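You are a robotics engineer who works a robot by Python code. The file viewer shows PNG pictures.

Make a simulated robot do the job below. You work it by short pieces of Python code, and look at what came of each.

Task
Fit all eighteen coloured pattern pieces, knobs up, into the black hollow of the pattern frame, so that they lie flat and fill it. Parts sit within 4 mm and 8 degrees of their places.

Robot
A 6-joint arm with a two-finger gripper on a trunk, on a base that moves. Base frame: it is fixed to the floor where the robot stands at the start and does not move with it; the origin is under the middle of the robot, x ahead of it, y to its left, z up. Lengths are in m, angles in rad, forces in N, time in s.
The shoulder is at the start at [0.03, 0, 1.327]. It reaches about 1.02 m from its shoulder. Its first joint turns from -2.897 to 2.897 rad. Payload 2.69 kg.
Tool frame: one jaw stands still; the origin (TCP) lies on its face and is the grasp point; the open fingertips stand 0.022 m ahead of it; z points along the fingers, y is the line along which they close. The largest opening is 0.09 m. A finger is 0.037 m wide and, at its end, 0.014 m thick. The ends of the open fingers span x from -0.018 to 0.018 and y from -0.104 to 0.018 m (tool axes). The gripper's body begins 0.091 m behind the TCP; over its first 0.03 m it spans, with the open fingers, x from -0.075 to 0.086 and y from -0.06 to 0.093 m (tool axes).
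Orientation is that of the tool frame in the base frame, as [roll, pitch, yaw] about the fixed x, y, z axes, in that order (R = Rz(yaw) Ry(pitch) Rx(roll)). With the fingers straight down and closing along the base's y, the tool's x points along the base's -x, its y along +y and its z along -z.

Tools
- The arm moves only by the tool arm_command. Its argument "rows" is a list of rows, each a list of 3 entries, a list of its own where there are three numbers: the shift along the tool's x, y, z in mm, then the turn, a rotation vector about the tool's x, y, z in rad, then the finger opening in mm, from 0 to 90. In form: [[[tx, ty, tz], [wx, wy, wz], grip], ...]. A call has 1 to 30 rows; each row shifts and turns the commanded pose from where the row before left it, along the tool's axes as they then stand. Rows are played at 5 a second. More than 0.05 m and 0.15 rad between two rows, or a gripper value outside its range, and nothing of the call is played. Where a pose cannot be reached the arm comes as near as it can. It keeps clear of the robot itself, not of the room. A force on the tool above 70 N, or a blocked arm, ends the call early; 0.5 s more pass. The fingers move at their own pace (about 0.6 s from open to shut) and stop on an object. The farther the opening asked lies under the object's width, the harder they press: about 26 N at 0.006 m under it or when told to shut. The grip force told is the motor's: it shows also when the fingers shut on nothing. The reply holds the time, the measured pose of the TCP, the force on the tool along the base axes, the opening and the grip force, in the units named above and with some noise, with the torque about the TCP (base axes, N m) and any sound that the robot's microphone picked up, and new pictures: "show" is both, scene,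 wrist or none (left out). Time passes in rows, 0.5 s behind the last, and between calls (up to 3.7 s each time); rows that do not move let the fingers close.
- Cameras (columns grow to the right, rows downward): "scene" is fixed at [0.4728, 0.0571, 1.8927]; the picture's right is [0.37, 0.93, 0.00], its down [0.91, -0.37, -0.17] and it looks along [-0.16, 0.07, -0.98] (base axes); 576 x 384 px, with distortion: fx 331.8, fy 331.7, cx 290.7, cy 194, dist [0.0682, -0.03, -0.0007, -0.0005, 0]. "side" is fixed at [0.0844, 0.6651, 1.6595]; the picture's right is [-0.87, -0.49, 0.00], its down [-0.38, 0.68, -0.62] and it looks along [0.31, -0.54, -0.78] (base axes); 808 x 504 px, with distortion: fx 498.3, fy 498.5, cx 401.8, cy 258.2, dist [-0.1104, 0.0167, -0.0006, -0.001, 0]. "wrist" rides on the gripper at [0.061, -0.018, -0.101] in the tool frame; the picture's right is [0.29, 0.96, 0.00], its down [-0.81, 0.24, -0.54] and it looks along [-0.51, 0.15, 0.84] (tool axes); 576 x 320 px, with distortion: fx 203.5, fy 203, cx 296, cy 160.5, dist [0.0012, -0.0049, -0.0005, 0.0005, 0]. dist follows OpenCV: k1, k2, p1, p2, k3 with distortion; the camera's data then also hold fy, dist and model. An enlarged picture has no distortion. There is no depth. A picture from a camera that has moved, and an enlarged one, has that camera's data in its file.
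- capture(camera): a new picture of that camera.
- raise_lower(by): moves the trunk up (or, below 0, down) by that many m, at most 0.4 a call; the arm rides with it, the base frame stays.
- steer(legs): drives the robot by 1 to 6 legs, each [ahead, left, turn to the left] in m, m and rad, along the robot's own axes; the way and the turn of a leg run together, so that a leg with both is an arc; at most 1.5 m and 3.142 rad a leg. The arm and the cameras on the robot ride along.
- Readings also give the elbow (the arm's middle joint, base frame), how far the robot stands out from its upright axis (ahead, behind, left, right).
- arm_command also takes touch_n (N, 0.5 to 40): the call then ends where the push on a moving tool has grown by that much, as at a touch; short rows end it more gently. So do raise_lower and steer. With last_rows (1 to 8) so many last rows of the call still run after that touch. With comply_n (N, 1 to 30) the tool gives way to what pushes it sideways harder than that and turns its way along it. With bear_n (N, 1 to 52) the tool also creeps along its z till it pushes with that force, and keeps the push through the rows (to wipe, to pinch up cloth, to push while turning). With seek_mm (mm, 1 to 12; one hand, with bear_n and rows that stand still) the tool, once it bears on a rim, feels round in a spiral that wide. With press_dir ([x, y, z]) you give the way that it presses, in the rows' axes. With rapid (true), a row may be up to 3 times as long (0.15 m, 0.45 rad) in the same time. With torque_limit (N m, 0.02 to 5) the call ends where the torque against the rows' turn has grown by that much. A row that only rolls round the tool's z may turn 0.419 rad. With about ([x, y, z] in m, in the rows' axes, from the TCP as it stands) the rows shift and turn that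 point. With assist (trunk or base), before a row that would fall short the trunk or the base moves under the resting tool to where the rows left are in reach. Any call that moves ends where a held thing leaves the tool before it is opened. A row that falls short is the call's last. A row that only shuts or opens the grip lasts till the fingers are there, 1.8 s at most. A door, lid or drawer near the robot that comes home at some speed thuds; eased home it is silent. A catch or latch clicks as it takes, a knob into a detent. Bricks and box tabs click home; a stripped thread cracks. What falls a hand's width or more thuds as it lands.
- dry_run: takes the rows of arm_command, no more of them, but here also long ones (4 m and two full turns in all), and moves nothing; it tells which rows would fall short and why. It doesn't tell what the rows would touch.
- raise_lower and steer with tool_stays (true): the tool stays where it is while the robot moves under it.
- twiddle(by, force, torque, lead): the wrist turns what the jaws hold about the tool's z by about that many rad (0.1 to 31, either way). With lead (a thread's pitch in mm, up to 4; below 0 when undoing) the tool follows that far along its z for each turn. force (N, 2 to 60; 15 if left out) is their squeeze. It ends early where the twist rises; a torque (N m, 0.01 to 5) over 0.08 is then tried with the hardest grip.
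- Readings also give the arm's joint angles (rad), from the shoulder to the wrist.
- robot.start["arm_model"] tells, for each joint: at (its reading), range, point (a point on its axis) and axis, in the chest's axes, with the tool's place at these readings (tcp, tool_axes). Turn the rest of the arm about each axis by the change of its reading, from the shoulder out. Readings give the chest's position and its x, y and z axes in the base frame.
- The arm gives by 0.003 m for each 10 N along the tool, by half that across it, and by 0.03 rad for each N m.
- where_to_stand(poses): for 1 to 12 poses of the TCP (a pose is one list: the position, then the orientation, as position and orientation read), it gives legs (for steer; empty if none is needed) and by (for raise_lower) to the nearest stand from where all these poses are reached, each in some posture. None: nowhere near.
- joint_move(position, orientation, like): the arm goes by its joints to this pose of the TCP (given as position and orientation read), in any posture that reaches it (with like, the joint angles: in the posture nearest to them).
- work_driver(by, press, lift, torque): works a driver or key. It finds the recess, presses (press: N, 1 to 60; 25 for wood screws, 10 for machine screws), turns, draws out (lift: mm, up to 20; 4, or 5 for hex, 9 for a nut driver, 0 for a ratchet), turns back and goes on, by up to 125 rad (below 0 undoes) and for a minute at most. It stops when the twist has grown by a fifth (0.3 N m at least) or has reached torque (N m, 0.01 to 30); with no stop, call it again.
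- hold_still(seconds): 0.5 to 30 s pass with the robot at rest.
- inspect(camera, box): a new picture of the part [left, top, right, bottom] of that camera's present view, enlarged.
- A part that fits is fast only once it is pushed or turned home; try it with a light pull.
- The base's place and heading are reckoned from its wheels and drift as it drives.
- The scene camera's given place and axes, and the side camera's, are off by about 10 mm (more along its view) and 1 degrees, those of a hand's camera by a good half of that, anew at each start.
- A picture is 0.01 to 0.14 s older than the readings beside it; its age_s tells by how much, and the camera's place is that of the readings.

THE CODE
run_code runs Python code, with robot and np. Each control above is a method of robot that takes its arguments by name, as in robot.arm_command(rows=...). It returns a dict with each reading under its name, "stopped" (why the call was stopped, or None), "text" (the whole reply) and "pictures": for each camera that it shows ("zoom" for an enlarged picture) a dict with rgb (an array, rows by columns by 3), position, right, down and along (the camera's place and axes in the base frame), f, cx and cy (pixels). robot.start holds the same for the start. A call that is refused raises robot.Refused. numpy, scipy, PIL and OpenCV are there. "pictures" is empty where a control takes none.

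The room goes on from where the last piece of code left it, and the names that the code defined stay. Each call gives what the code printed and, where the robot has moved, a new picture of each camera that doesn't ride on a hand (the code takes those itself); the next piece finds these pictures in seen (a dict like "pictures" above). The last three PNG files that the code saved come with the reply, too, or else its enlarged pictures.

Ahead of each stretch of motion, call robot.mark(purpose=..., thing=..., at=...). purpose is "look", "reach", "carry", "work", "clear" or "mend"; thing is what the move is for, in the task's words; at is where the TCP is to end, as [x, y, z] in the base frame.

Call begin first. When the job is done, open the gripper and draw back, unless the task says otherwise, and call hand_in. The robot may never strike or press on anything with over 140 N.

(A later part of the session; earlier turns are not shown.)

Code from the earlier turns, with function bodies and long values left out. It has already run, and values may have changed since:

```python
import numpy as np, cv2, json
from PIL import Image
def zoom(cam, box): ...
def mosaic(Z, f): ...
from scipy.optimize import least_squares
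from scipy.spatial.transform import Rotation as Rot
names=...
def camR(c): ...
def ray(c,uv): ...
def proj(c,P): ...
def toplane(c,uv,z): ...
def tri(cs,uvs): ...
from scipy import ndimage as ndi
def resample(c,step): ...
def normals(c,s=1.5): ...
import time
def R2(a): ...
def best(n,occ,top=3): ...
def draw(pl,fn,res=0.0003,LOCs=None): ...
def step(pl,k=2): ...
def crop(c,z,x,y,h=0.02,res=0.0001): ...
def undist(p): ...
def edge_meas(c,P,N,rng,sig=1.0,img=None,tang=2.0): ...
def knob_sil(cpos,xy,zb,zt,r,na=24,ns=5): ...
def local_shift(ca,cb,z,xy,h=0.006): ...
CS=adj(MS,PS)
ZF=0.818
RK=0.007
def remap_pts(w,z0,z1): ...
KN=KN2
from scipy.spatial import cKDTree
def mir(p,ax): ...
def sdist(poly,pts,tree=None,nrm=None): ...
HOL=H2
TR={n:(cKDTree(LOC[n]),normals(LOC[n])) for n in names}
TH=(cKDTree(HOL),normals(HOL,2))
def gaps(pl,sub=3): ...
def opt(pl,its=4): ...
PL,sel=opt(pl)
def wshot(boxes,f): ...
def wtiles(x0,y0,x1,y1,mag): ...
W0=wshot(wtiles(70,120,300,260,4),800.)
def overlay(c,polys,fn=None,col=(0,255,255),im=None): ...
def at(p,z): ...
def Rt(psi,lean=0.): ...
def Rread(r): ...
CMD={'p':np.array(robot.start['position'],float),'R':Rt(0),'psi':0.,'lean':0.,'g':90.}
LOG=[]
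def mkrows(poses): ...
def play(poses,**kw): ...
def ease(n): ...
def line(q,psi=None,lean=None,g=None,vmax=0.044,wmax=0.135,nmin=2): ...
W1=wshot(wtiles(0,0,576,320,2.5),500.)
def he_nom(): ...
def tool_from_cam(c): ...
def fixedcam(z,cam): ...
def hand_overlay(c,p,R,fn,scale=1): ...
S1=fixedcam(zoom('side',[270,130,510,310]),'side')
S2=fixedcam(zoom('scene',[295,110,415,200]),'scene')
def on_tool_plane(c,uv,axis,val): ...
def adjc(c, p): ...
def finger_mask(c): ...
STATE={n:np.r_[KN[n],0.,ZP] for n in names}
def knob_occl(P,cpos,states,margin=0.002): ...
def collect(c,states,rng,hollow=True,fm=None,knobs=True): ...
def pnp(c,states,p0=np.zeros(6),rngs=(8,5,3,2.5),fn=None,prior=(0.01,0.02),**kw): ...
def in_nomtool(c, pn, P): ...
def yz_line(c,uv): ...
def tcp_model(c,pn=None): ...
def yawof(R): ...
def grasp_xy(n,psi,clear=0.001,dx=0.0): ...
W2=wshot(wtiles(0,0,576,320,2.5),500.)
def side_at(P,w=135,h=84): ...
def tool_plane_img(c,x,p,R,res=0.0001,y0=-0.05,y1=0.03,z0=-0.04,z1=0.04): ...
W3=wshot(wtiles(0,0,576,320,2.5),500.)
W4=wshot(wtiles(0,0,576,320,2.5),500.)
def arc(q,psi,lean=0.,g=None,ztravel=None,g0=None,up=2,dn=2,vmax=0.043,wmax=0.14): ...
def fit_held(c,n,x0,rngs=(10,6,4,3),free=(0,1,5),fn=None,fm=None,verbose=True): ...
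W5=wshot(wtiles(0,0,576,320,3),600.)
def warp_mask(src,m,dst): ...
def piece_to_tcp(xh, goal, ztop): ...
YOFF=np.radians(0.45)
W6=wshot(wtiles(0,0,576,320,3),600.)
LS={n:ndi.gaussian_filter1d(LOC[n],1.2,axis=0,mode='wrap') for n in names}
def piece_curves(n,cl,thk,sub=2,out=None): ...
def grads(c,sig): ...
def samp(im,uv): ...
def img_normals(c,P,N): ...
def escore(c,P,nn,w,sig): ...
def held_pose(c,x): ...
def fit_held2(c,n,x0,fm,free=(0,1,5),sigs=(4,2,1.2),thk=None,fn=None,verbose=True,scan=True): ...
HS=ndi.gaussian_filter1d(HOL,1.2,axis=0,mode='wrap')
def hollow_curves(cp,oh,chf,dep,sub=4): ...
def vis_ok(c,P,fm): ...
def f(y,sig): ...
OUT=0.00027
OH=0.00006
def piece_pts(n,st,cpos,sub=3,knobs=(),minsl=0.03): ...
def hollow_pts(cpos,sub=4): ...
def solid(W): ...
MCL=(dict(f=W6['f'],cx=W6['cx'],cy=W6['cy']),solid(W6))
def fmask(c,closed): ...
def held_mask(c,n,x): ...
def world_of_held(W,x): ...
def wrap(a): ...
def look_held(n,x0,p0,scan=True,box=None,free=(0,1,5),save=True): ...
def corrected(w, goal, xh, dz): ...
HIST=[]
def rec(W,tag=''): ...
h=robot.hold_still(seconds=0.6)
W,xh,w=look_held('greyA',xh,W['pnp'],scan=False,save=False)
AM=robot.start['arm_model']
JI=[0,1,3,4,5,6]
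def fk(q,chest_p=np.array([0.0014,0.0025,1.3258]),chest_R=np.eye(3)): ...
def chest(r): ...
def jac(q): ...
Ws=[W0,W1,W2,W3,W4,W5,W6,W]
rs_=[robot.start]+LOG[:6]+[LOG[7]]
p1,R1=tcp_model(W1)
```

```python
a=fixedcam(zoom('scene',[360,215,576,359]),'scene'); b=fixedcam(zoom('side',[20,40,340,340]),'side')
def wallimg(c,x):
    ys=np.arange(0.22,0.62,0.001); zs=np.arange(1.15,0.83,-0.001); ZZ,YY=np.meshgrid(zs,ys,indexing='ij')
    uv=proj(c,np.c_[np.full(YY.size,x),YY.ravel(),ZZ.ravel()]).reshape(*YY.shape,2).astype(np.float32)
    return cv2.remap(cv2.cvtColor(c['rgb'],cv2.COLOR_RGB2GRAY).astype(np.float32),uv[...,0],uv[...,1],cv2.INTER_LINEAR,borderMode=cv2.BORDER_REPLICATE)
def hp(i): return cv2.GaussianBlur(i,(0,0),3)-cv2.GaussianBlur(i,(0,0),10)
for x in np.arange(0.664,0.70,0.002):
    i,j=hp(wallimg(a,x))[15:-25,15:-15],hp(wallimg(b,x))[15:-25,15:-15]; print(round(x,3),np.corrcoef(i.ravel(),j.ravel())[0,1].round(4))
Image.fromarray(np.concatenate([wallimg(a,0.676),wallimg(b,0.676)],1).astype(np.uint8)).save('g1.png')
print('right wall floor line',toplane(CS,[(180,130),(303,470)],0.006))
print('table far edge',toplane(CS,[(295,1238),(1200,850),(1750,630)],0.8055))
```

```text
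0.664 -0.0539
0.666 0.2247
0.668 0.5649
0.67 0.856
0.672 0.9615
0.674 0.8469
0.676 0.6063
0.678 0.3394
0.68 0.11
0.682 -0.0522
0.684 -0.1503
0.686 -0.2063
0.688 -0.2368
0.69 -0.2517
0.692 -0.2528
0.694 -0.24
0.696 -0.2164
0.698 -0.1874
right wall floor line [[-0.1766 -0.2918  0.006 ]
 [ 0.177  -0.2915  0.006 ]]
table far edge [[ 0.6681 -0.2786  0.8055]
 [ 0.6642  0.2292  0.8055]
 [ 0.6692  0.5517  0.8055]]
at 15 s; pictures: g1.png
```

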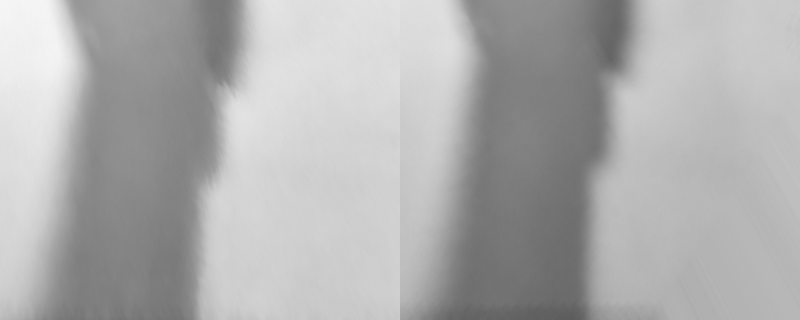

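```python
pT,RT=tcp_model(W)
def scene_at(P,w=96,h=64):
    c=robot.start['pictures']['scene']; q=(np.array(P)-c['position'])@camR(c); x=q[:2]/q[2]; r2=x@x; x=x*(1+c['dist'][0]*r2+c['dist'][1]*r2**2)
    u=x[0]*c['f']+c['cx']; v=x[1]*c['f']+c['cy']
    return fixedcam(zoom('scene',[u-w/2,v-h/2,u+w/2,min(v+h/2,384)]),'scene')
def tool_xy_img(c,z,p,R,res=0.00025,h=0.12):
    xs=np.arange(h,-h,-res); ys=np.arange(-h,h,res); XX,YY=np.meshgrid(xs,ys,indexing='ij')
    uv=proj(c,np.c_[XX.ravel(),YY.ravel(),np.full(XX.size,z)]@R.T+p).reshape(*XX.shape,2).astype(np.float32)
    im=cv2.remap(c['rgb'],uv[...,0],uv[...,1],cv2.INTER_CUBIC); im=np.clip((im/255)**0.7*255,0,255).astype(np.uint8)
    for v in np.arange(-120,121,20):
        k_=int((v/1000+h)/res); col=(255,255,0) if v else (255,0,0)
        cv2.line(im,(k_,0),(k_,len(xs)),col,1); cv2.line(im,(0,k_),(len(xs),k_),col,1)
    return im
c=scene_at(pT+[0,0,0.1],120,84)
print(RT.T@(c['position']-pT))
Image.fromarray(tool_xy_img(c,-0.1,pT,RT)).save('g1.png')
```

```text
[-0.1343 -0.1237 -1.0526]
at 15 s; pictures: g1.png
```

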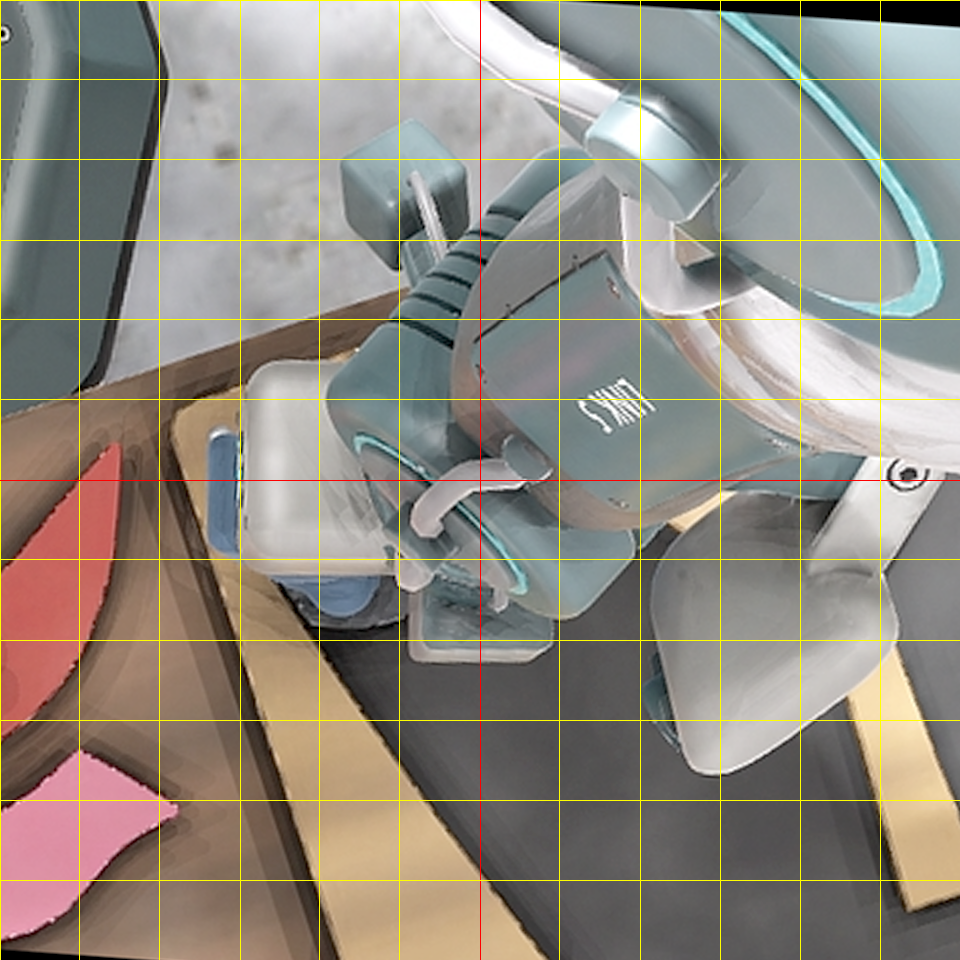

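```python
PLACED={}
def clearance(n,pose,obst,sub=2,detail=False):
    p=LS[n][::sub]@R2(pose[2]).T+pose[:2]; out={'wall':(-sdist(HOL,p,*TH)-OUT-OH).min()}
    for m,st in obst.items():
        if m!=n and np.hypot(*(st[:2]-pose[:2]))<0.13: out[m]=(sdist(LS[m],(p-st[:2])@R2(st[2]),*TR[m])-2*OUT).min()
    return {k_:round(float(v*1000),2) for k_,v in out.items() if v<0.01} if detail else min(out.values())
for d in [(0,0),(-0.5,-0.5),(-0.5,-0.8),(-0.3,-0.8),(-0.4,-1.0)]: print(d,clearance('greyA',PL['greyA']+np.r_[d,0]/1000,{},detail=True))
robot.mark(purpose='carry',thing='grey pattern piece',at=[float(v) for v in CMD['p']+[-0.001,-0.0015,-0.001]])
p0=CMD['p'].copy(); dd=np.array([-0.0011,-0.0018,-0.0006])
ps=[(p0+dd*u,CMD['psi']+np.radians(0.3)*u,0,10) for u in (0.25,0.5,0.75,1.0)]
r=play(ps,touch_n=2.5)
W,xh,w=look_held('greyA',xh,W['pnp'],scan=False); rec(W,'slide'); print(r['joint angles'],clearance('greyA',w,{},detail=True))
```

```text
(0, 0) {'wall': 0.47}
(-0.5, -0.5) {'wall': -0.18}
(-0.5, -0.8) {'wall': -0.3}
(-0.3, -0.8) {'wall': -0.12}
(-0.4, -1.0) {'wall': -0.28}
t 16.2 pos [0.3689, 0.2114, 0.8349] err [-1.2 -1.   0.5] [-0.05 -0.04 -0.25] F [2.9, 0.7, 0.0] gap 0.0128 12.1 stop stopped in row 4: the force on the tool changed by as much as was asked; the commanded pose now lies on the row's line, as far along as the tool got
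held greyA mm [ 2.01 -7.68 22.94] deg [ 0.    0.   33.87] n 204 score 4.324
pnp n 534 mad 0.34 p [ 2.7 -0.8 -0.9  2.3  3.6 -4.4] sd [0.1 0.1 0.  0.3 0.5 0.2]
piece-nominal mm [-0.73  0.28] deg -0.29 top-ZF 1.06 | true-cmd [ 0.32 -1.19  7.55] [-0.1   0.21  0.12] true-read [ 1.5  -0.22  7.07]
[-0.557, 1.162, 0.0, 2.061, 0.012, -0.086, 0.853] {'wall': -0.04}
at 16 s; pictures: scene, side, g1.png, g2.png
```

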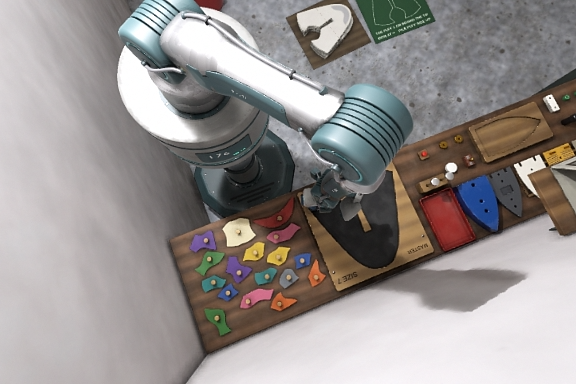

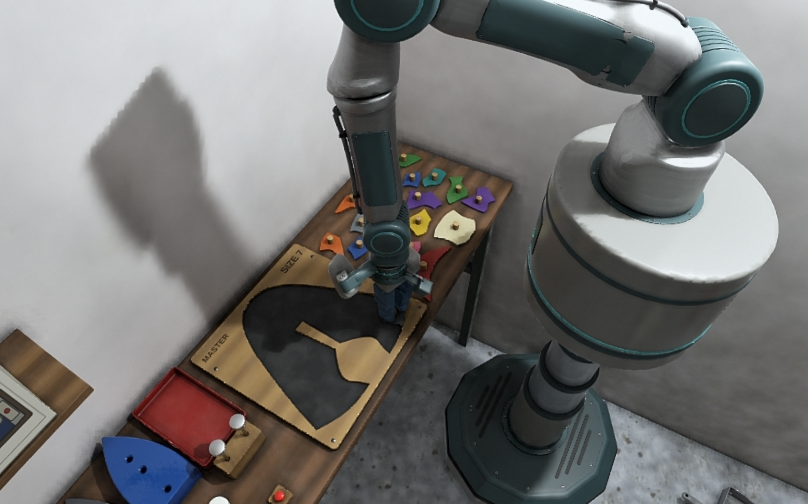

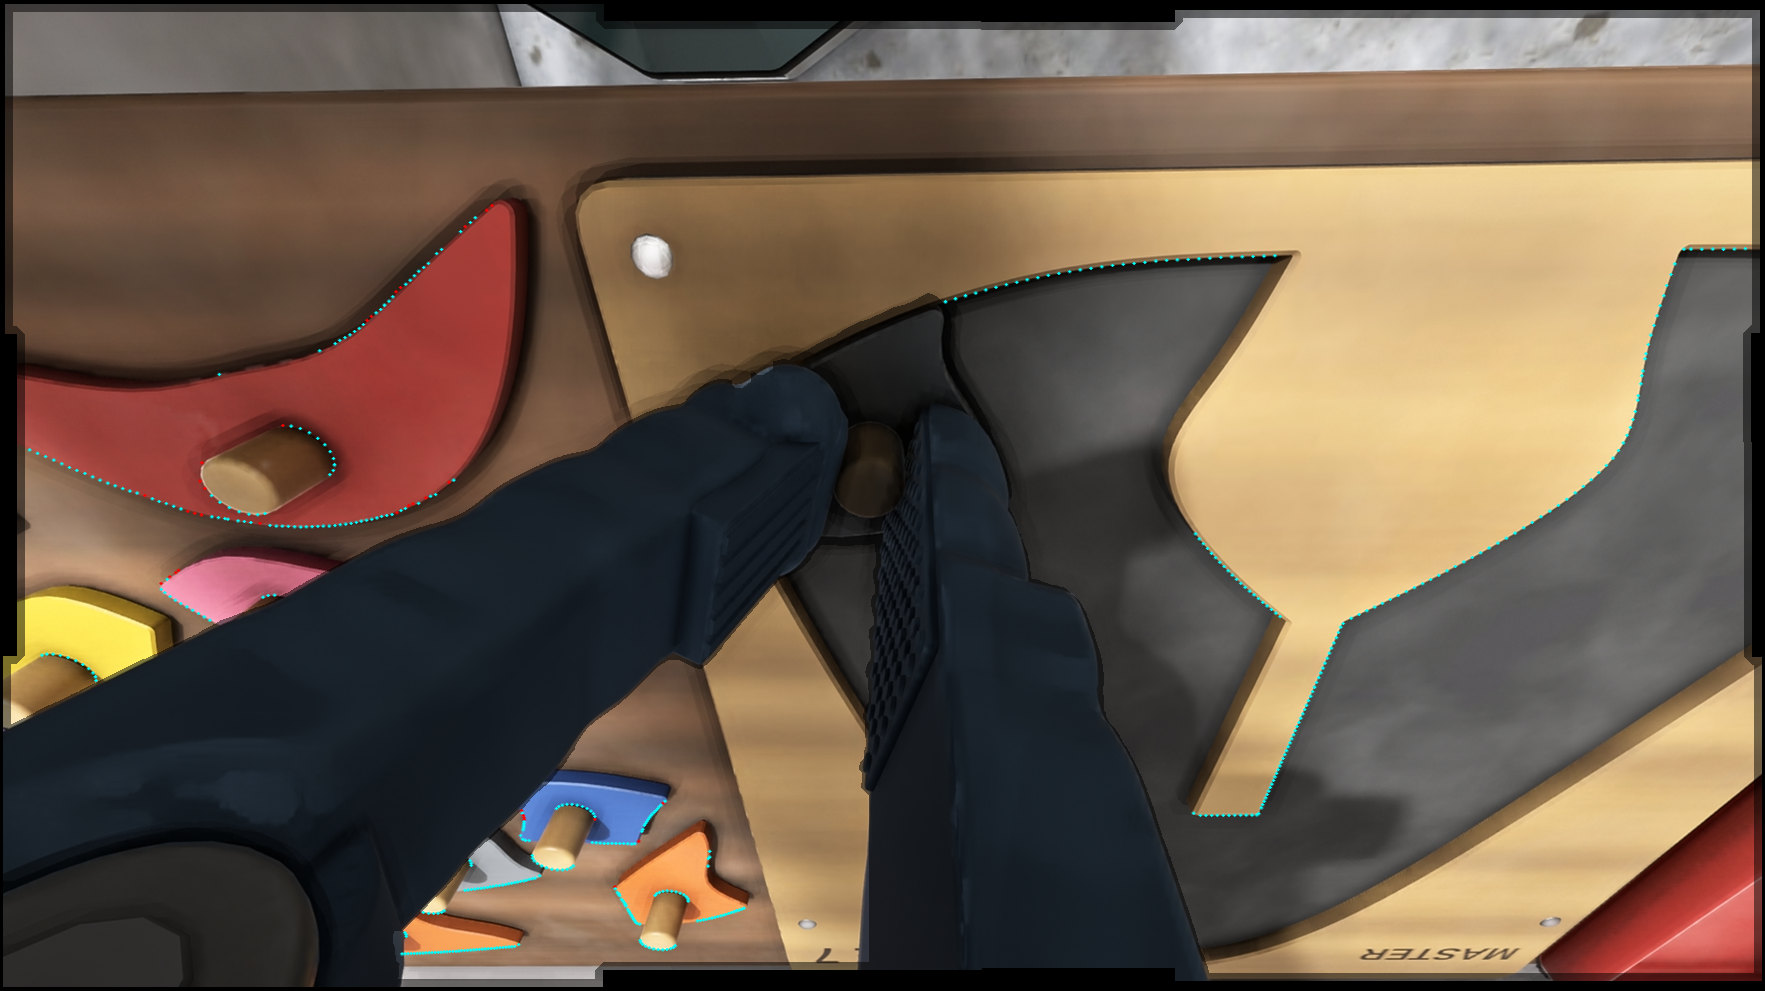

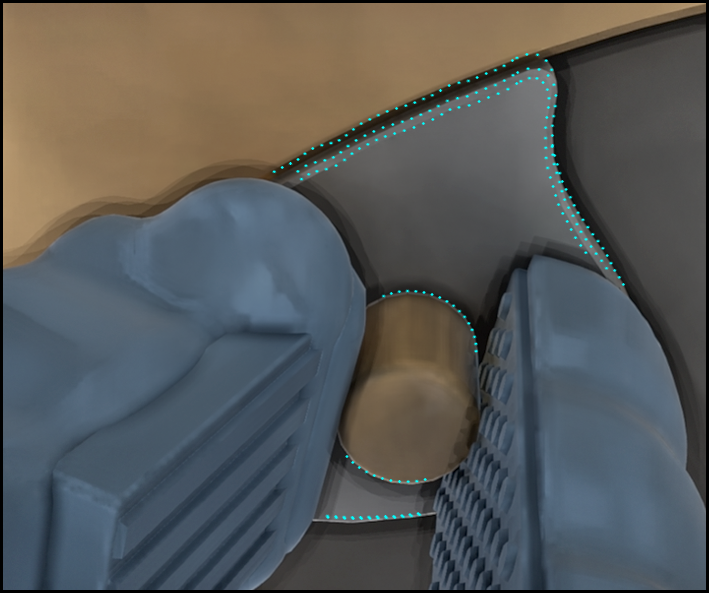

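```python
p0=CMD['p'].copy(); dd=np.array([0.0010,-0.0013,-0.0012])
ps=[(p0+dd*u,CMD['psi'],0,10) for u in (0.33,0.66,1.0)]
r=play(ps)
W,xh,w=look_held('greyA',xh,W['pnp'],scan=False,save=False); rec(W,'slide2'); print(r['joint angles'],clearance('greyA',w,{},detail=True))
```

```text
t 17.1 pos [0.3703, 0.2102, 0.8344] err [-0.8 -0.9  1.2] [ 0.07 -0.08 -0.19] F [0.6, 2.0, 0.9] gap 0.0128 11.5 stop None
held greyA mm [ 1.9  -7.5  22.94] deg [ 0.    0.   34.04] n 204 score 4.586
pnp n 540 mad 0.34 p [ 1.4 -1.4  0.1  4.2  0.3 -3.5] sd [0.1 0.1 0.  0.3 0.4 0.2]
piece-nominal mm [-0.2  -0.45] deg -0.04 top-ZF 0.15 | true-cmd [-0.31 -0.76  7.85] [-0.06  0.22  0.2 ] true-read [0.47 0.11 6.66]
[-0.553, 1.164, 0.0, 2.061, -0.003, -0.087, 0.864] {'wall': 0.12}
at 17 s; pictures: scene, side, 367_zoom.png, 368_zoom.png, 369_zoom.png
```

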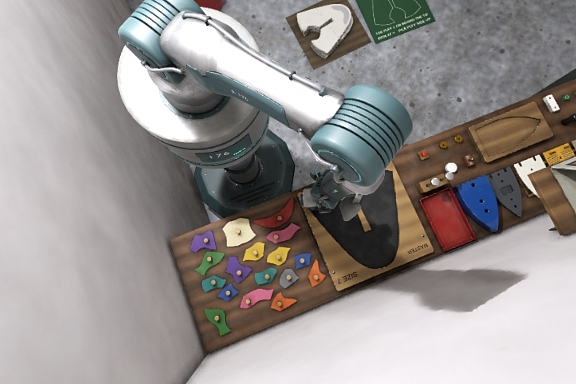

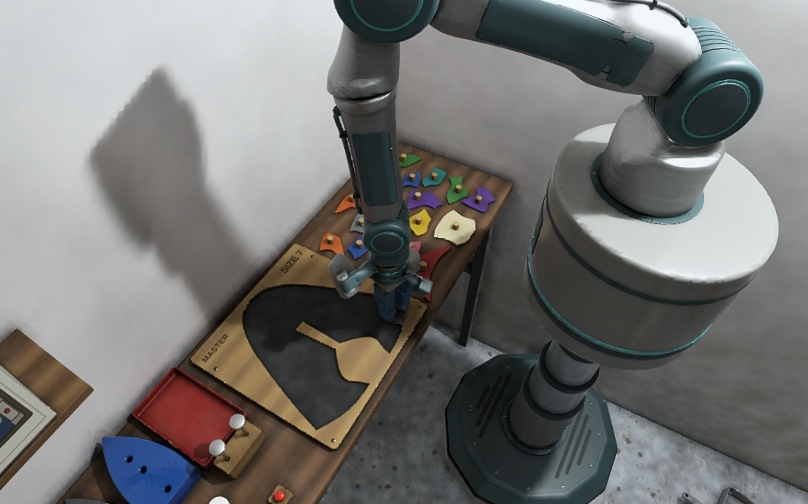

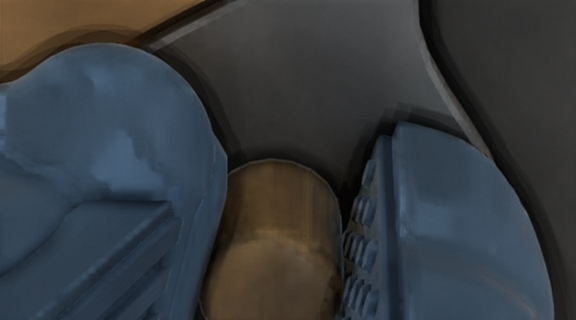

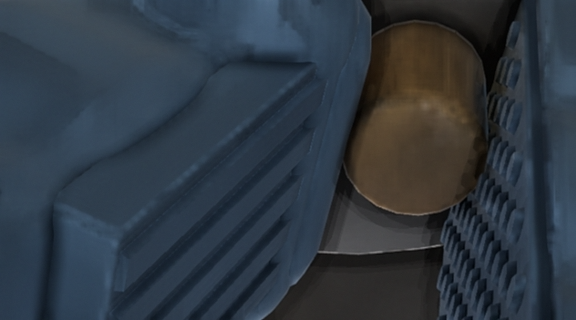

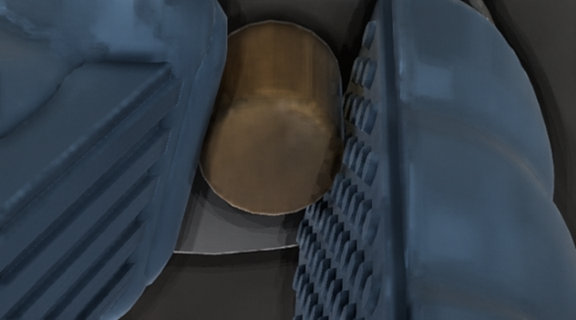

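```python
STATE['greyA']=np.r_[w[:3],ZF]; PLACED['greyA']=STATE['greyA']
import itertools
# signed distance grids for speed
def sdf_grid(poly,res=0.0002,pad=0.02):
    lo=poly.min(0)-pad; hi=poly.max(0)+pad; xs=np.arange(lo[0],hi[0],res); ys=np.arange(lo[1],hi[1],res)
    m=np.zeros((len(xs),len(ys)),np.uint8); cv2.fillPoly(m,[(((poly-lo)/res)[:,::-1]*16).round().astype(np.int32)],1,cv2.LINE_8,4)
    G=np.stack(np.meshgrid(xs,ys,indexing='ij'),-1).reshape(-1,2); fine=resample(poly,0.0001)
    d,j=cKDTree(fine).query(G); nn=normals(fine,5); s=np.sum((G-fine[j])*nn[j],1)
    sign=np.where(d<0.0005,np.sign(s),1-2.0*m.ravel())
    return lo,res,(d*sign).reshape(len(xs),len(ys)).astype(np.float32)
def sdf(g,p):
    lo,res,D=g; u=(p-lo)/res; return ndi.map_coordinates(D,[u[...,0],u[...,1]],order=1,mode='nearest')
t0=time.time()
SG={n:sdf_grid(LS[n],0.0004) for n in names}; SH=sdf_grid(HS,0.0005); print(time.time()-t0)
def clr_many(n,poses,obst,sub=3):
    c,s=np.cos(poses[:,2])[:,None],np.sin(poses[:,2])[:,None]; L=LS[n][::sub]
    p=np.stack([L[:,0]*c-L[:,1]*s+poses[:,:1],L[:,0]*s+L[:,1]*c+poses[:,1:2]],-1)
    out={'wall':(-sdf(SH,p)).min(1)-OUT-OH}
    for m,st in obst.items():
        if m!=n and np.hypot(*(st[:2]-poses[0,:2]))<0.125: out[m]=sdf(SG[m],(p-st[:2])@R2(st[2])).min(1)-2*OUT
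    return out
gs=np.arange(-10,10.1,0.5)/1000; ga=np.radians([-3,-1.5,0,1.5,3])
GD=np.stack(np.meshgrid(gs,gs,ga,indexing='ij'),-1)
wing=['greyA','purpleA','pinkA','tealA','greenA','blueB','yellowB','orangeA','cream','red']
CL={}
for n in wing:
    o=clr_many(n,PL[n]+GD.reshape(-1,3),{m:PL[m] for m in wing},sub=4)
    CL[n]={m:v.reshape(GD.shape[:3]) for m,v in o.items() if m=='wall' or v.reshape(GD.shape[:3])[20,20,2]<0.003}
def free_cl(n,present):
    C=np.min([v for m,v in CL[n].items() if m=='wall' or m in present],0)
    l,_=ndi.label(C>-0.0001); ok=l==l[20,20,2]; C=np.where(ok,C,-1); j=np.unravel_index(C.argmax(),C.shape)
    return C[j]*1000,GD[j]
for n in wing:
    nb=[m for m in CL[n] if m!='wall']; s_=''
    for k_ in range(len(nb)+1):
        for sub in itertools.combinations(nb,k_):
            c,d=free_cl(n,sub)
            if c>1.0 and not any(free_cl(n,sub+(m,))[0]>max(1.0,min(c,2.5)-0.3) for m in nb if m not in sub): s_+=f'\n    {sub} {c:.1f} at {(d[:2]*1000).round(1)} {np.degrees(d[2]):.0f}'
    print(n,nb,s_)
print(time.time()-t0)
```

```text
4.429508209228516
greyA ['purpleA', 'pinkA'] 
    () 9.1 at [ 5.5 10. ] -2
    ('pinkA',) 1.8 at [-2.5  9. ] -3
purpleA ['greyA', 'pinkA', 'tealA'] 
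    () 7.0 at [  9.5 -10. ] 3
pinkA ['greyA', 'purpleA', 'tealA', 'greenA'] 
    ('greenA',) 9.7 at [-10.   7.] 0
    ('greyA', 'purpleA') 5.0 at [10.  9.] 2
    ('purpleA', 'tealA') 1.0 at [3. 0.] -3
    ('tealA', 'greenA') 1.3 at [-9.  -3.5] -3
tealA ['purpleA', 'pinkA', 'greenA', 'blueB'] 
    ('purpleA',) 3.1 at [10. -3.] -2
    ('blueB',) 3.0 at [-5.  -9.5] 0
greenA ['pinkA', 'tealA', 'blueB', 'yellowB'] 
    ('pinkA',) 3.6 at [10.   6.5] 0
    ('blueB', 'yellowB') 3.3 at [-10.   -0.5] -3
    ('tealA', 'blueB', 'yellowB') 2.0 at [-10.  -2.] -2
blueB ['tealA', 'greenA', 'yellowB', 'cream'] 
    ('tealA',) 7.8 at [10.  -8.5] -3
    ('cream',) 11.0 at [-10. -10.] 0
    ('tealA', 'greenA') 1.1 at [10. -1.] 0
    ('yellowB', 'cream') 1.0 at [-10.   0.] 0
yellowB ['greenA', 'blueB', 'orangeA', 'cream'] 
    ('greenA',) 4.2 at [10.   7.5] -3
    ('orangeA', 'cream') 6.9 at [-10.   3.] -2
    ('blueB', 'orangeA', 'cream') 2.0 at [-10.   -2.5] -3
orangeA ['yellowB', 'cream', 'red'] 
    ('yellowB',) 4.1 at [10. 10.] 3
    ('red',) 13.2 at [-10.  10.] -2
    ('cream', 'red') 1.5 at [-10.   -3.5] -2
cream ['blueB', 'yellowB', 'orangeA', 'red'] 
    ('blueB', 'yellowB', 'orangeA') 8.2 at [10. 10.] 0
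red ['orangeA', 'cream'] 
    () 5.6 at [-10.  -2.] -2
9.757856845855713
at 17 s; pictures: none, as the robot has not moved
```

```python
ORDER=['purpleA','purpleB','greyB','red','cream','orangeA','orangeB','blueB','blueA','yellowB','yellowA','tealA','tealB','greenA','greenB','pinkA','pinkB']
HP=np.array([(0.016,-0.067),(-0.017,-0.067),(-0.025,-0.06),(-0.046,-0.018),(-0.076,0.048),(-0.046,0.088),(-0.005,0.099),(0.012,0.09),(0.04,0.03),(0.088,-0.015),(0.075,-0.035),(0.026,-0.06)]+[(0.052*np.cos(a),0.052*np.sin(a)) for a in np.arange(0,6.28,0.3)])
def wall_clear(tcp,psi):
    P=HP@Rt(psi)[:2,:2].T+tcp[:2]
    return min((0.672+0.0047*(0.42-P[:,1])-P[:,0]).min(),(P[:,1]+0.29).min())
def boxd(p,x,y0,y1): return np.hypot(np.maximum(np.abs(p[:,0])-x,0),np.maximum(np.maximum(y0-p[:,1],p[:,1]-y1),0))
def knob_clear(tcp,psi,g,knobs):
    if not len(knobs): return 1.
    p=(np.array(knobs)-tcp[:2])@Rt(psi)[:2,:2]
    return min(boxd(p,0.0185,0,0.017).min(),(boxd(p,0.013,-g-0.0125,-g-0.0125)-0.011).min(),boxd(p,0.017,-g-0.029,-g-0.005).min())-RK
camN=dict(W6); 
def vis_info(n,a):
    x=np.array([0,-0.0075,0.023,0,0,a]); t,Rp=held_pose(W6,x); L=LS[n][::4];N=TR[n][1][::4]
    ok=vis_ok(W6,at(L,0)@Rp.T+t,MCL[1]); return np.sqrt(np.sum((L[ok,0]*N[ok,1]-L[ok,1]*N[ok,0])**2))*1000
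def az(p): return np.arctan2(p[1],p[0]-0.03)
def options(n,done):
    out=[]; dl=wrap(PL[n][2]-STATE[n][2])
    kp=[STATE[m][:2] for m in names if m!=n and m not in done]; kq=[PL[m][:2] for m in done]
    for d in [dl]+([dl-np.sign(dl)*2*np.pi] if abs(dl)>2.4 else []):
      for psi in np.radians(np.arange(-180,181,5)):
        a=STATE[n][:2]+(Rt(psi)@[0,0.0095,0])[:2]; b=PL[n][:2]+(Rt(psi+d)@[0,0.0075,0])[:2]
        if abs(psi-az(a))>2.6 or abs(psi+d-az(b))>2.6: continue
        wc=min(wall_clear(a,psi),wall_clear(b,psi+d)); kc=min(knob_clear(a,psi,0.023,kp),knob_clear(b,psi+d,0.018,kq))
        vi=vis_info(n,STATE[n][2]-psi)
        cost=max(0,0.025-wc)*400+max(0,0.006-kc)*1000+(1000 if wc<0.008 or kc<0.001 else 0)+120/vi
        out.append((psi,psi+d,cost,wc,kc,vi))
    return out
def plan(order,psi0,done):
    done=list(done); layers=[]
    for n in order: layers.append(options(n,done)); done.append(n)
    best_=[(0,[],psi0)]
    for L in layers:
        nb=[]
        for o in L:
            c,path=min(((b[0]+0.9*max(0,abs(o[0]-b[2])-0.9)+0.25*abs(o[0]-b[2]),b[1]) for b in best_),key=lambda t:t[0])
            nb.append((c+o[2]+0.3*abs(o[1]-o[0]),path+[o],o[1]))
        best_=nb
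    return min(best_,key=lambda b:b[0])
c,path,_=plan(ORDER,CMD['psi'],['greyA'])
YAW={}
for n,o in zip(ORDER,path): YAW[n]=o[:2]; print(n,np.degrees(o[:2]).round(0),'wall %.0f knob %.0f vis %.0f'%(o[3]*1000,o[4]*1000,o[5]),'maxvis %.0f'%max(vis_info(n,a) for a in np.arange(0,6.28,0.2)))
print(c,vis_info('greyA',xh[5]))
```

```text
purpleA [ 25. 128.] wall 59 knob 19 vis 213 maxvis 233
purpleB [125. -84.] wall 111 knob 36 vis 164 maxvis 235
greyB [-35. 104.] wall 26 knob 16 vis 78 maxvis 91
red [40. 30.] wall 11 knob 8 vis 553 maxvis 584
cream [30. 31.] wall 72 knob 22 vis 192 maxvis 217
orangeA [15. 83.] wall 31 knob 39 vis 206 maxvis 218
orangeB [30. 90.] wall 13 knob 38 vis 71 maxvis 219
blueB [ 65. 136.] wall 46 knob 21 vis 106 maxvis 104
blueA [105.  21.] wall 93 knob 12 vis 103 maxvis 105
yellowB [-10. 127.] wall 106 knob 6 vis 146 maxvis 156
yellowA [ 80. -82.] wall 67 knob 13 vis 141 maxvis 153
tealA [-130.  -33.] wall 65 knob 27 vis 113 maxvis 128
tealB [-70.  19.] wall 45 knob 7 vis 106 maxvis 128
greenA [-60.  76.] wall 61 knob 8 vis 213 maxvis 266
greenB [ 25. -59.] wall 14 knob 19 vis 225 maxvis 268
pinkA [-50. 104.] wall 149 knob 7 vis 401 maxvis 404
pinkB [45. 70.] wall 50 knob 8 vis 120 maxvis 402
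41.6357765721425 74.05773570647922
at 17 s; pictures: none, as the robot has not moved
```

```python
import functools
@functools.lru_cache(None)
def vis_c(n,deg): return vis_info(n,np.radians(deg))
DROP={'purpleA','greyB','cream','pinkA','pinkB'}
def options(n,done):
    out=[]; d=wrap(PL[n][2]-STATE[n][2]); Lm=np.linalg.norm(LS[n],axis=1).max()
    kp=[STATE[m][:2] for m in names if m!=n and m not in done]; kq=[PL[m][:2] for m in done]
    for psi in np.radians(np.arange(-180,181,5)):
        a=STATE[n][:2]+(Rt(psi)@[0,0.0095,0])[:2]; b=PL[n][:2]+(Rt(psi+d)@[0,0.0075,0])[:2]
        if abs(psi-az(a))>2.6 or abs(psi+d-az(b))>2.6: continue
        wc=min(wall_clear(a,psi),wall_clear(b,psi+d)); kc=min(knob_clear(a,psi,0.023,kp),knob_clear(b,psi+d,0.018,kq))
        vi=vis_c(n,int(round(np.degrees(STATE[n][2]-psi))))
        cost=max(0,0.025-wc)*400+max(0,0.006-kc)*1000+(1000 if wc<0.008 or kc<0.001 else 0)+(Lm/0.035)*120/vi*(2 if n in DROP else 1)
        out.append((psi,psi+d,cost,wc,kc,vi))
    return out
def plan(order,psi0,done):
    done=list(done); best_=[(0,[],psi0)]
    for n in order:
        L=options(n,done); done.append(n); bc=np.array([b[0] for b in best_]); bp=np.array([b[2] for b in best_]); nb=[]
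        for o in L:
            dd=np.abs(o[0]-bp); cc=bc+1.0*np.maximum(0,dd-1.1)+0.25*dd+5*np.maximum(0,dd-2.9); j=cc.argmin()
            nb.append((cc[j]+o[2],best_[j][1]+[o],o[1]))
        best_=nb
    return min(best_,key=lambda b:b[0])
BEFORE=[('purpleB','greyB'),('red','cream')]+[(a,b) for s_,bl,ye in (('A','blueB','yellowB'),('B','blueA','yellowA')) for a,b in [('cream','orange'+s_),('cream',bl),('orange'+s_,ye),(bl,ye),(bl,'teal'+s_),(ye,'green'+s_),('teal'+s_,'green'+s_),('green'+s_,'pink'+s_),('purple'+s_,'pink'+s_)]]+[('greyB','pinkB')]
def valid(o): return all(o.index(a)<o.index(b) for a,b in BEFORE if a in o and b in o)
rng_=np.random.default_rng(0); cur=ORDER[:]; cb=plan(cur,CMD['psi'],['greyA'])[0]; t0=time.time()
while time.time()-t0<80:
    o=cur[:]; i,j=rng_.integers(1,len(o),2); o.insert(j,o.pop(i))
    if o==cur or not valid(o): continue
    c=plan(o,CMD['psi'],['greyA'])[0]
    if c<cb: cur,cb=o,c
ORDER=cur; c,path,_=plan(ORDER,CMD['psi'],['greyA'])
for n,o in zip(ORDER,path): YAW[n]=o[:2]; print(n,KN[n].round(3),np.degrees(o[:2]).round(0),'wall %.0f knob %.0f vis %.0f'%(o[3]*1000,o[4]*1000,o[5]))
print(c)
```

```text
purpleA [ 0.348 -0.172] [  0. 103.] wall 61 knob 22 vis 182
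red [0.369 0.07 ] [40. 30.] wall 11 knob 8 vis 553
purpleB [ 0.481 -0.11 ] [-30. 121.] wall 99 knob 31 vis 224
cream [ 0.36  -0.069] [60. 61.] wall 60 knob 12 vis 216
orangeA [0.584 0.109] [20. 88.] wall 37 knob 39 vis 206
orangeB [ 0.614 -0.026] [30. 90.] wall 13 knob 38 vis 71
blueB [ 0.525 -0.162] [ 65. 136.] wall 46 knob 21 vis 106
blueA [0.52  0.087] [95. 11.] wall 95 knob 14 vis 101
tealB [ 0.478 -0.193] [-50.  39.] wall 45 knob 20 vis 115
yellowB [0.483 0.022] [-15. 122.] wall 103 knob 7 vis 144
greyB [0.552 0.028] [ 60. 199.] wall 63 knob 10 vis 82
yellowA [ 0.442 -0.041] [ 95. -67.] wall 68 knob 7 vis 150
tealA [ 0.525 -0.033] [-130.  -33.] wall 65 knob 19 vis 113
greenA [ 0.407 -0.182] [-85.  51.] wall 38 knob 17 vis 222
greenB [ 0.581 -0.217] [  0. -84.] wall 15 knob 13 vis 210
pinkB [ 0.571 -0.114] [-130. -105.] wall 19 knob 12 vis 395
pinkA [0.42  0.038] [-50. 104.] wall 149 knob 7 vis 401
45.22882864667704
at 17 s; pictures: none, as the robot has not moved
```

```python
SH0=np.array([0.03,0.0])
def across(p0,q,psi0,psi,z,g,vmax=0.046,wmax=0.145,zend=None):
    r0,r1=np.linalg.norm(p0[:2]-SH0),np.linalg.norm(q[:2]-SH0); a0,a1=az(p0),az(q)
    def pt(u):
        cyl=SH0+(r0+(r1-r0)*u)*np.array([np.cos(a0+(a1-a0)*u),np.sin(a0+(a1-a0)*u)])
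        return 0.5*cyl+0.5*(p0[:2]+(q[:2]-p0[:2])*u)
    n=3
    while True:
        s=ease(n); P=np.array([p0[:2]]+[pt(u) for u in s])
        if np.linalg.norm(np.diff(P,axis=0),axis=1).max()<=vmax and np.diff(np.r_[0,s]).max()*abs(psi-psi0)<=wmax: break
        n+=1
    return [[np.r_[pt(u),z],psi0+(psi-psi0)*u,0.,g] for u in s]
def release_rows(zt):
    p=CMD['p'].copy(); psi=CMD['psi']; y=Rt(psi)[:,1]
    a=p+y*0.0022+[0,0,0.002]
    return [[p,psi,0,18.],[a,psi,0,18.],[a+[0,0,0.010],psi,0,18.],[np.r_[a[:2],zt-0.008],psi,0,18.]]
ZT=0.8272+0.036   # commanded travel height
def pick_tcp(n,psi,clear=0.0025): return STATE[n][:2]+(Rt(psi)@[0,RK+0.0005+clear,0])[:2]
n='purpleA'; psi=YAW[n][0]-YOFF; OFF=np.array([-0.0002,-0.0012,0.0075])
q=np.r_[pick_tcp(n,psi)-OFF[:2],ZT+0.012]
rel=release_rows(ZT)
robot.mark(purpose='clear',thing='grey pattern piece',at=[float(v) for v in rel[-1][0]])
ps=rel+across(rel[-1][0],q,CMD['psi'],psi,ZT+0.012,23.)
print(len(ps),robot.dry_run(rows=mkrows(ps))['text'])
r=play(rel)
robot.mark(purpose='reach',thing='purple pattern piece',at=[float(v) for v in np.r_[q[:2],0.827]])
r=play(ps[len(rel):]); print(r['joint angles'])
r=robot.raise_lower(by=-0.22,tool_stays=True); LOG.append(r); print(r['text'])
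```

```text
15 every row is in reach
t 18.8 pos [0.3705, 0.213, 0.8563] err [-1.2 -0.2  1.1] [-0.02  0.06 -0.19] F [-0.5, -0.7, -1.0] gap 0.0179 0.0 stop None
t 22.0 pos [0.3512, -0.16, 0.8759] err [2.5 0.7 0.7] [-0.03  0.29 -0.21] F [0.1, 1.1, 0.0] gap 0.0229 0.1 stop None
[0.464, 1.054, 0.0, 2.236, 0.014, -0.147, -0.466]
time_s: 25.3
position: [0.3502, -0.1594, 0.8791]
orientation: [3.14, -0.003, 3.13]
contact_force: [0.3, -0.2, 0.2]
wrist_torque: [-0.03, 0.01, -0.01]
finger_gap: 0.0229
grip_force: 0.1
joint angles: [0.464, 0.78, 0.0, 2.354, 0.04, 0.009, -0.494]
elbow: [0.311, -0.1387, 1.4906]
out of reach, approached as far as the arm can: row 1
trunk travel left (down, up): [-0.301, 0.239]
robot x, y, heading: [-0.0012, 0.0043, 0.004]
stands out: [0.445, 0.27, 0.27, 0.27]
chest position: [0.0023, -0.0013, 1.2315]
chest axes: [[1.0, 0.0, -0.0024], [0.0, 1.0, 0.001], [0.0024, -0.001, 1.0]]
at 25 s; pictures: scene, side
```

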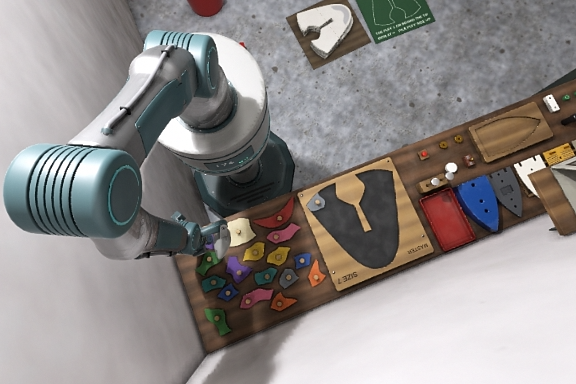

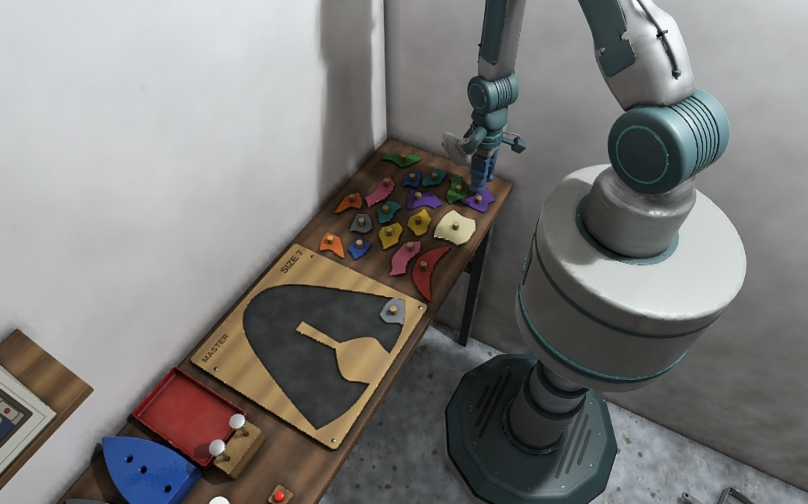

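```python
r=robot.raise_lower(by=-0.135,tool_stays=True); LOG.append(r); print(r['text'])
def look_free(p0,exclude=(),save=True):
    W=wshot(wtiles(0,0,576,320,3),600.); W['_fm']=fmask(W,False)
    pnp(W,{m:s_ for m,s_ in STATE.items() if m not in exclude},p0=p0,rngs=(16,9,5,3,2.5),fn='g1.png' if save else None)
    pT,RT=tcp_model(W); pf,Rf=fk(LOG[-1]['joint angles'],*chest(LOG[-1]))
    print('true-cmd',((pT-CMD['p'])*1000).round(2),np.degrees(Rot.from_matrix(RT@CMD['R'].T).as_rotvec()).round(2),'true-read',((pT-LOG[-1]['position'])*1000).round(2),'true-fk',((pT-pf)*1000).round(2))
    return W
PN0=np.array([2.3,-1.0,0.4,4.5,1.8,-5.0])/1000
W=look_free(PN0); rec(W,'trunk')
```

```text
time_s: 27.9
position: [0.3504, -0.1596, 0.8792]
orientation: [-3.141, -0.005, 3.13]
contact_force: [-0.2, -0.3, -0.2]
wrist_torque: [0.03, 0.0, 0.01]
finger_gap: 0.0229
grip_force: 0.1
joint angles: [0.464, 0.398, 0.0, 2.403, -0.005, 0.344, -0.447]
elbow: [0.2002, -0.0884, 1.4583]
trunk travel left (down, up): [-0.166, 0.374]
robot x, y, heading: [-0.0012, 0.0043, 0.004]
stands out: [0.446, 0.27, 0.27, 0.27]
chest position: [0.0029, -0.0014, 1.0996]
chest axes: [[1.0, 0.0, -0.0022], [0.0, 1.0, 0.0009], [0.0022, -0.0009, 1.0]]
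pnp n 1156 mad 0.35 p [ 1.  -0.7 -0.7  3.5  0.8 -5.8] sd [0.1 0.1 0.1 0.4 0.2 0.2]
true-cmd [ 2.81 -0.14 10.39] [-0.08  0.46  0.16] true-read [ 1.08 -1.21  6.39] true-fk [2.28 2.28 5.44]
at 28 s; pictures: scene, side, g1.png
```

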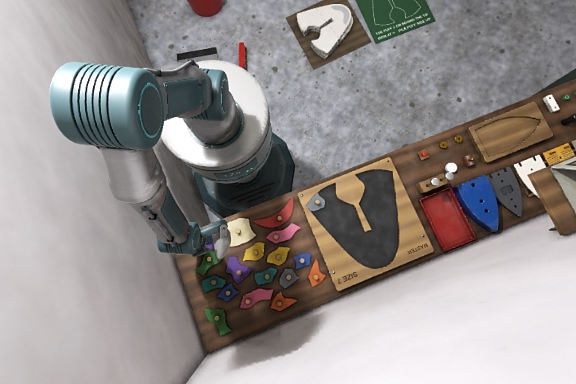

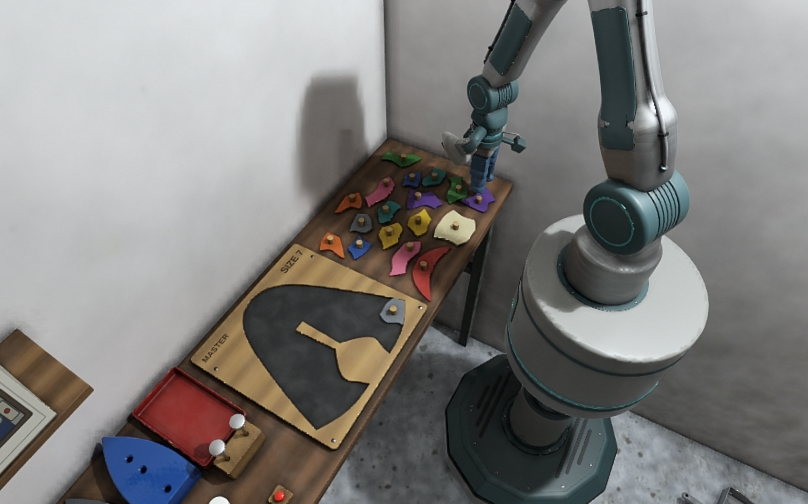

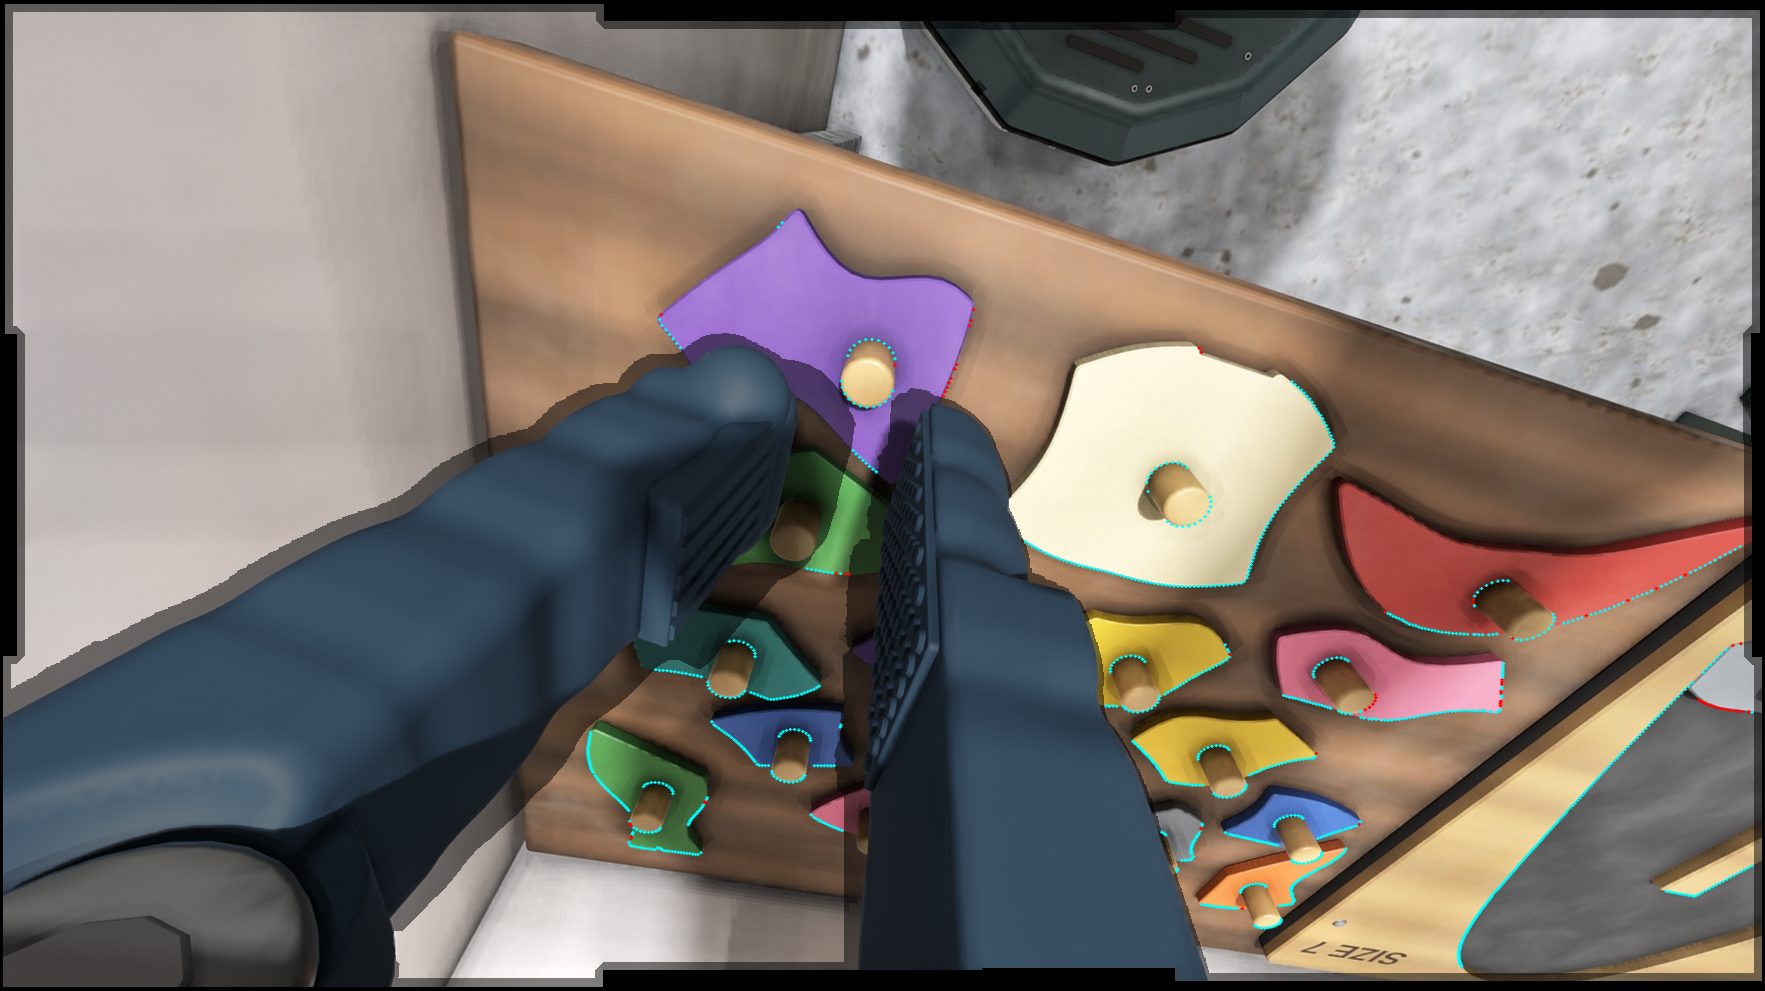

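```python
def frame_shots():
    a=mosaic([(0,zoom('scene',b)) for b in ([295,158,391,222],[325,158,421,222],[295,208,391,272],[325,208,421,272])],2000.)
    b=mosaic([(0,zoom('side',b)) for b in [[x,y,x+135,y+84] for y in (272,320,362) for x in (232,300)]],3000.)
    out=[fixedcam(a,'scene'),fixedcam(b,'side')]
    for c in out: c['_f']=c['rgb'].astype(np.float32)
    return out
def fit_fixed(n,st,cams,states,rngs=(7,4,2.5,2.0),zfree=False):
    x=np.array(st,float)
    for rng in rngs:
        obs=[]
        for ci,c in enumerate(cams):
            cl=np.r_[(c['position'][:2]-x[:2])@R2(x[2]),c['position'][2]-x[3]]
            L=LS[n][::3];N=TR[n][1][::3]; v=at(L,0)-cl; sl=np.sum(v[:,:2]*N,1)/-v[:,2]
            Pl=at(L,-0.0002) if ci==0 else at(L+N*0.00005,-0.0003); ok=np.ones(len(L),bool) if ci==0 else sl>0.1
            Lk,Nk=knob_sil(cl,np.zeros(2),0,0.0157,0.0069,20)
            Rp=Rot.from_euler('z',x[2]).as_matrix(); t=np.r_[x[:2],x[3]]
            ok&=knob_occl(Pl@Rp.T+t,c['position'],{**states,n:x})
            Pl=np.r_[Pl[ok],Lk]; Nl=np.r_[at(N,0)[ok],Nk]
            q,nn,s_,ok,cin,cout=edge_meas(c,Pl@Rp.T+t,Nl@Rp.T,rng*(1 if ci==0 else 1.4),0.8,tang=1.5)
            isk=np.r_[np.zeros(len(Pl)-len(Lk),bool),np.ones(len(Lk),bool)]
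            ok&=(s_>4)&(isk|(cin.max(1)>cout.max(1)))
            obs.append((c,Pl[ok],q[ok],nn[ok],len(Pl)))
        def rs(y):
            Rp=Rot.from_euler('z',y[2]).as_matrix(); t=np.r_[y[:2],y[3]]
            return np.concatenate([np.sum((proj(c,P@Rp.T+t)-q)*nn,1) for c,P,q,nn,_ in obs]+[[(y[3]-st[3])/(0.003 if zfree else 1e-6)]])
        s=least_squares(rs,x,x_scale=[.001,.001,.02,.001],loss='cauchy',f_scale=max(0.5,rng/5)); x=s.x
    k0=len(obs[0][1]); inl=[round(float((np.abs(s.fun[:k0])<0.8).sum()/obs[0][4]),2),round(float((np.abs(s.fun[k0:-1])<1.0).sum()/obs[1][4]),2)]
    return x,inl
def survey(ns=None,update=True,cams=None):
    cams=cams or frame_shots()
    for n in (ns or list(PLACED)):
        x,inl=fit_fixed(n,STATE[n],cams,PLACED); xz,_=fit_fixed(n,x,cams,PLACED,rngs=(4,2.5),zfree=True)
        print('%-8s off'%n,((x[:2]-PL[n][:2])*1000).round(2),np.degrees(wrap(x[2]-PL[n][2])).round(2),'moved',((x[:2]-STATE[n][:2])*1000).round(2),np.degrees(wrap(x[2]-STATE[n][2])).round(2),'z %.2f'%((xz[3]-ZF)*1000),inl)
        if update and inl[0]>0.45: STATE[n]=x; PLACED[n]=x
    return cams
cams=survey()
print(clearance('greyA',STATE['greyA'],{},detail=True))
Image.fromarray(np.concatenate([crop(c,ZF,0.37,0.21,0.05,0.000125) for c in cams],1)).save('g1.png')
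```

```text
greyA    off [-0.67 -1.05] -0.06 moved [-0.47 -0.59] -0.01 z -0.21 [0.68, 0.92]
{'wall': -0.54}
at 28 s; pictures: g1.png
```

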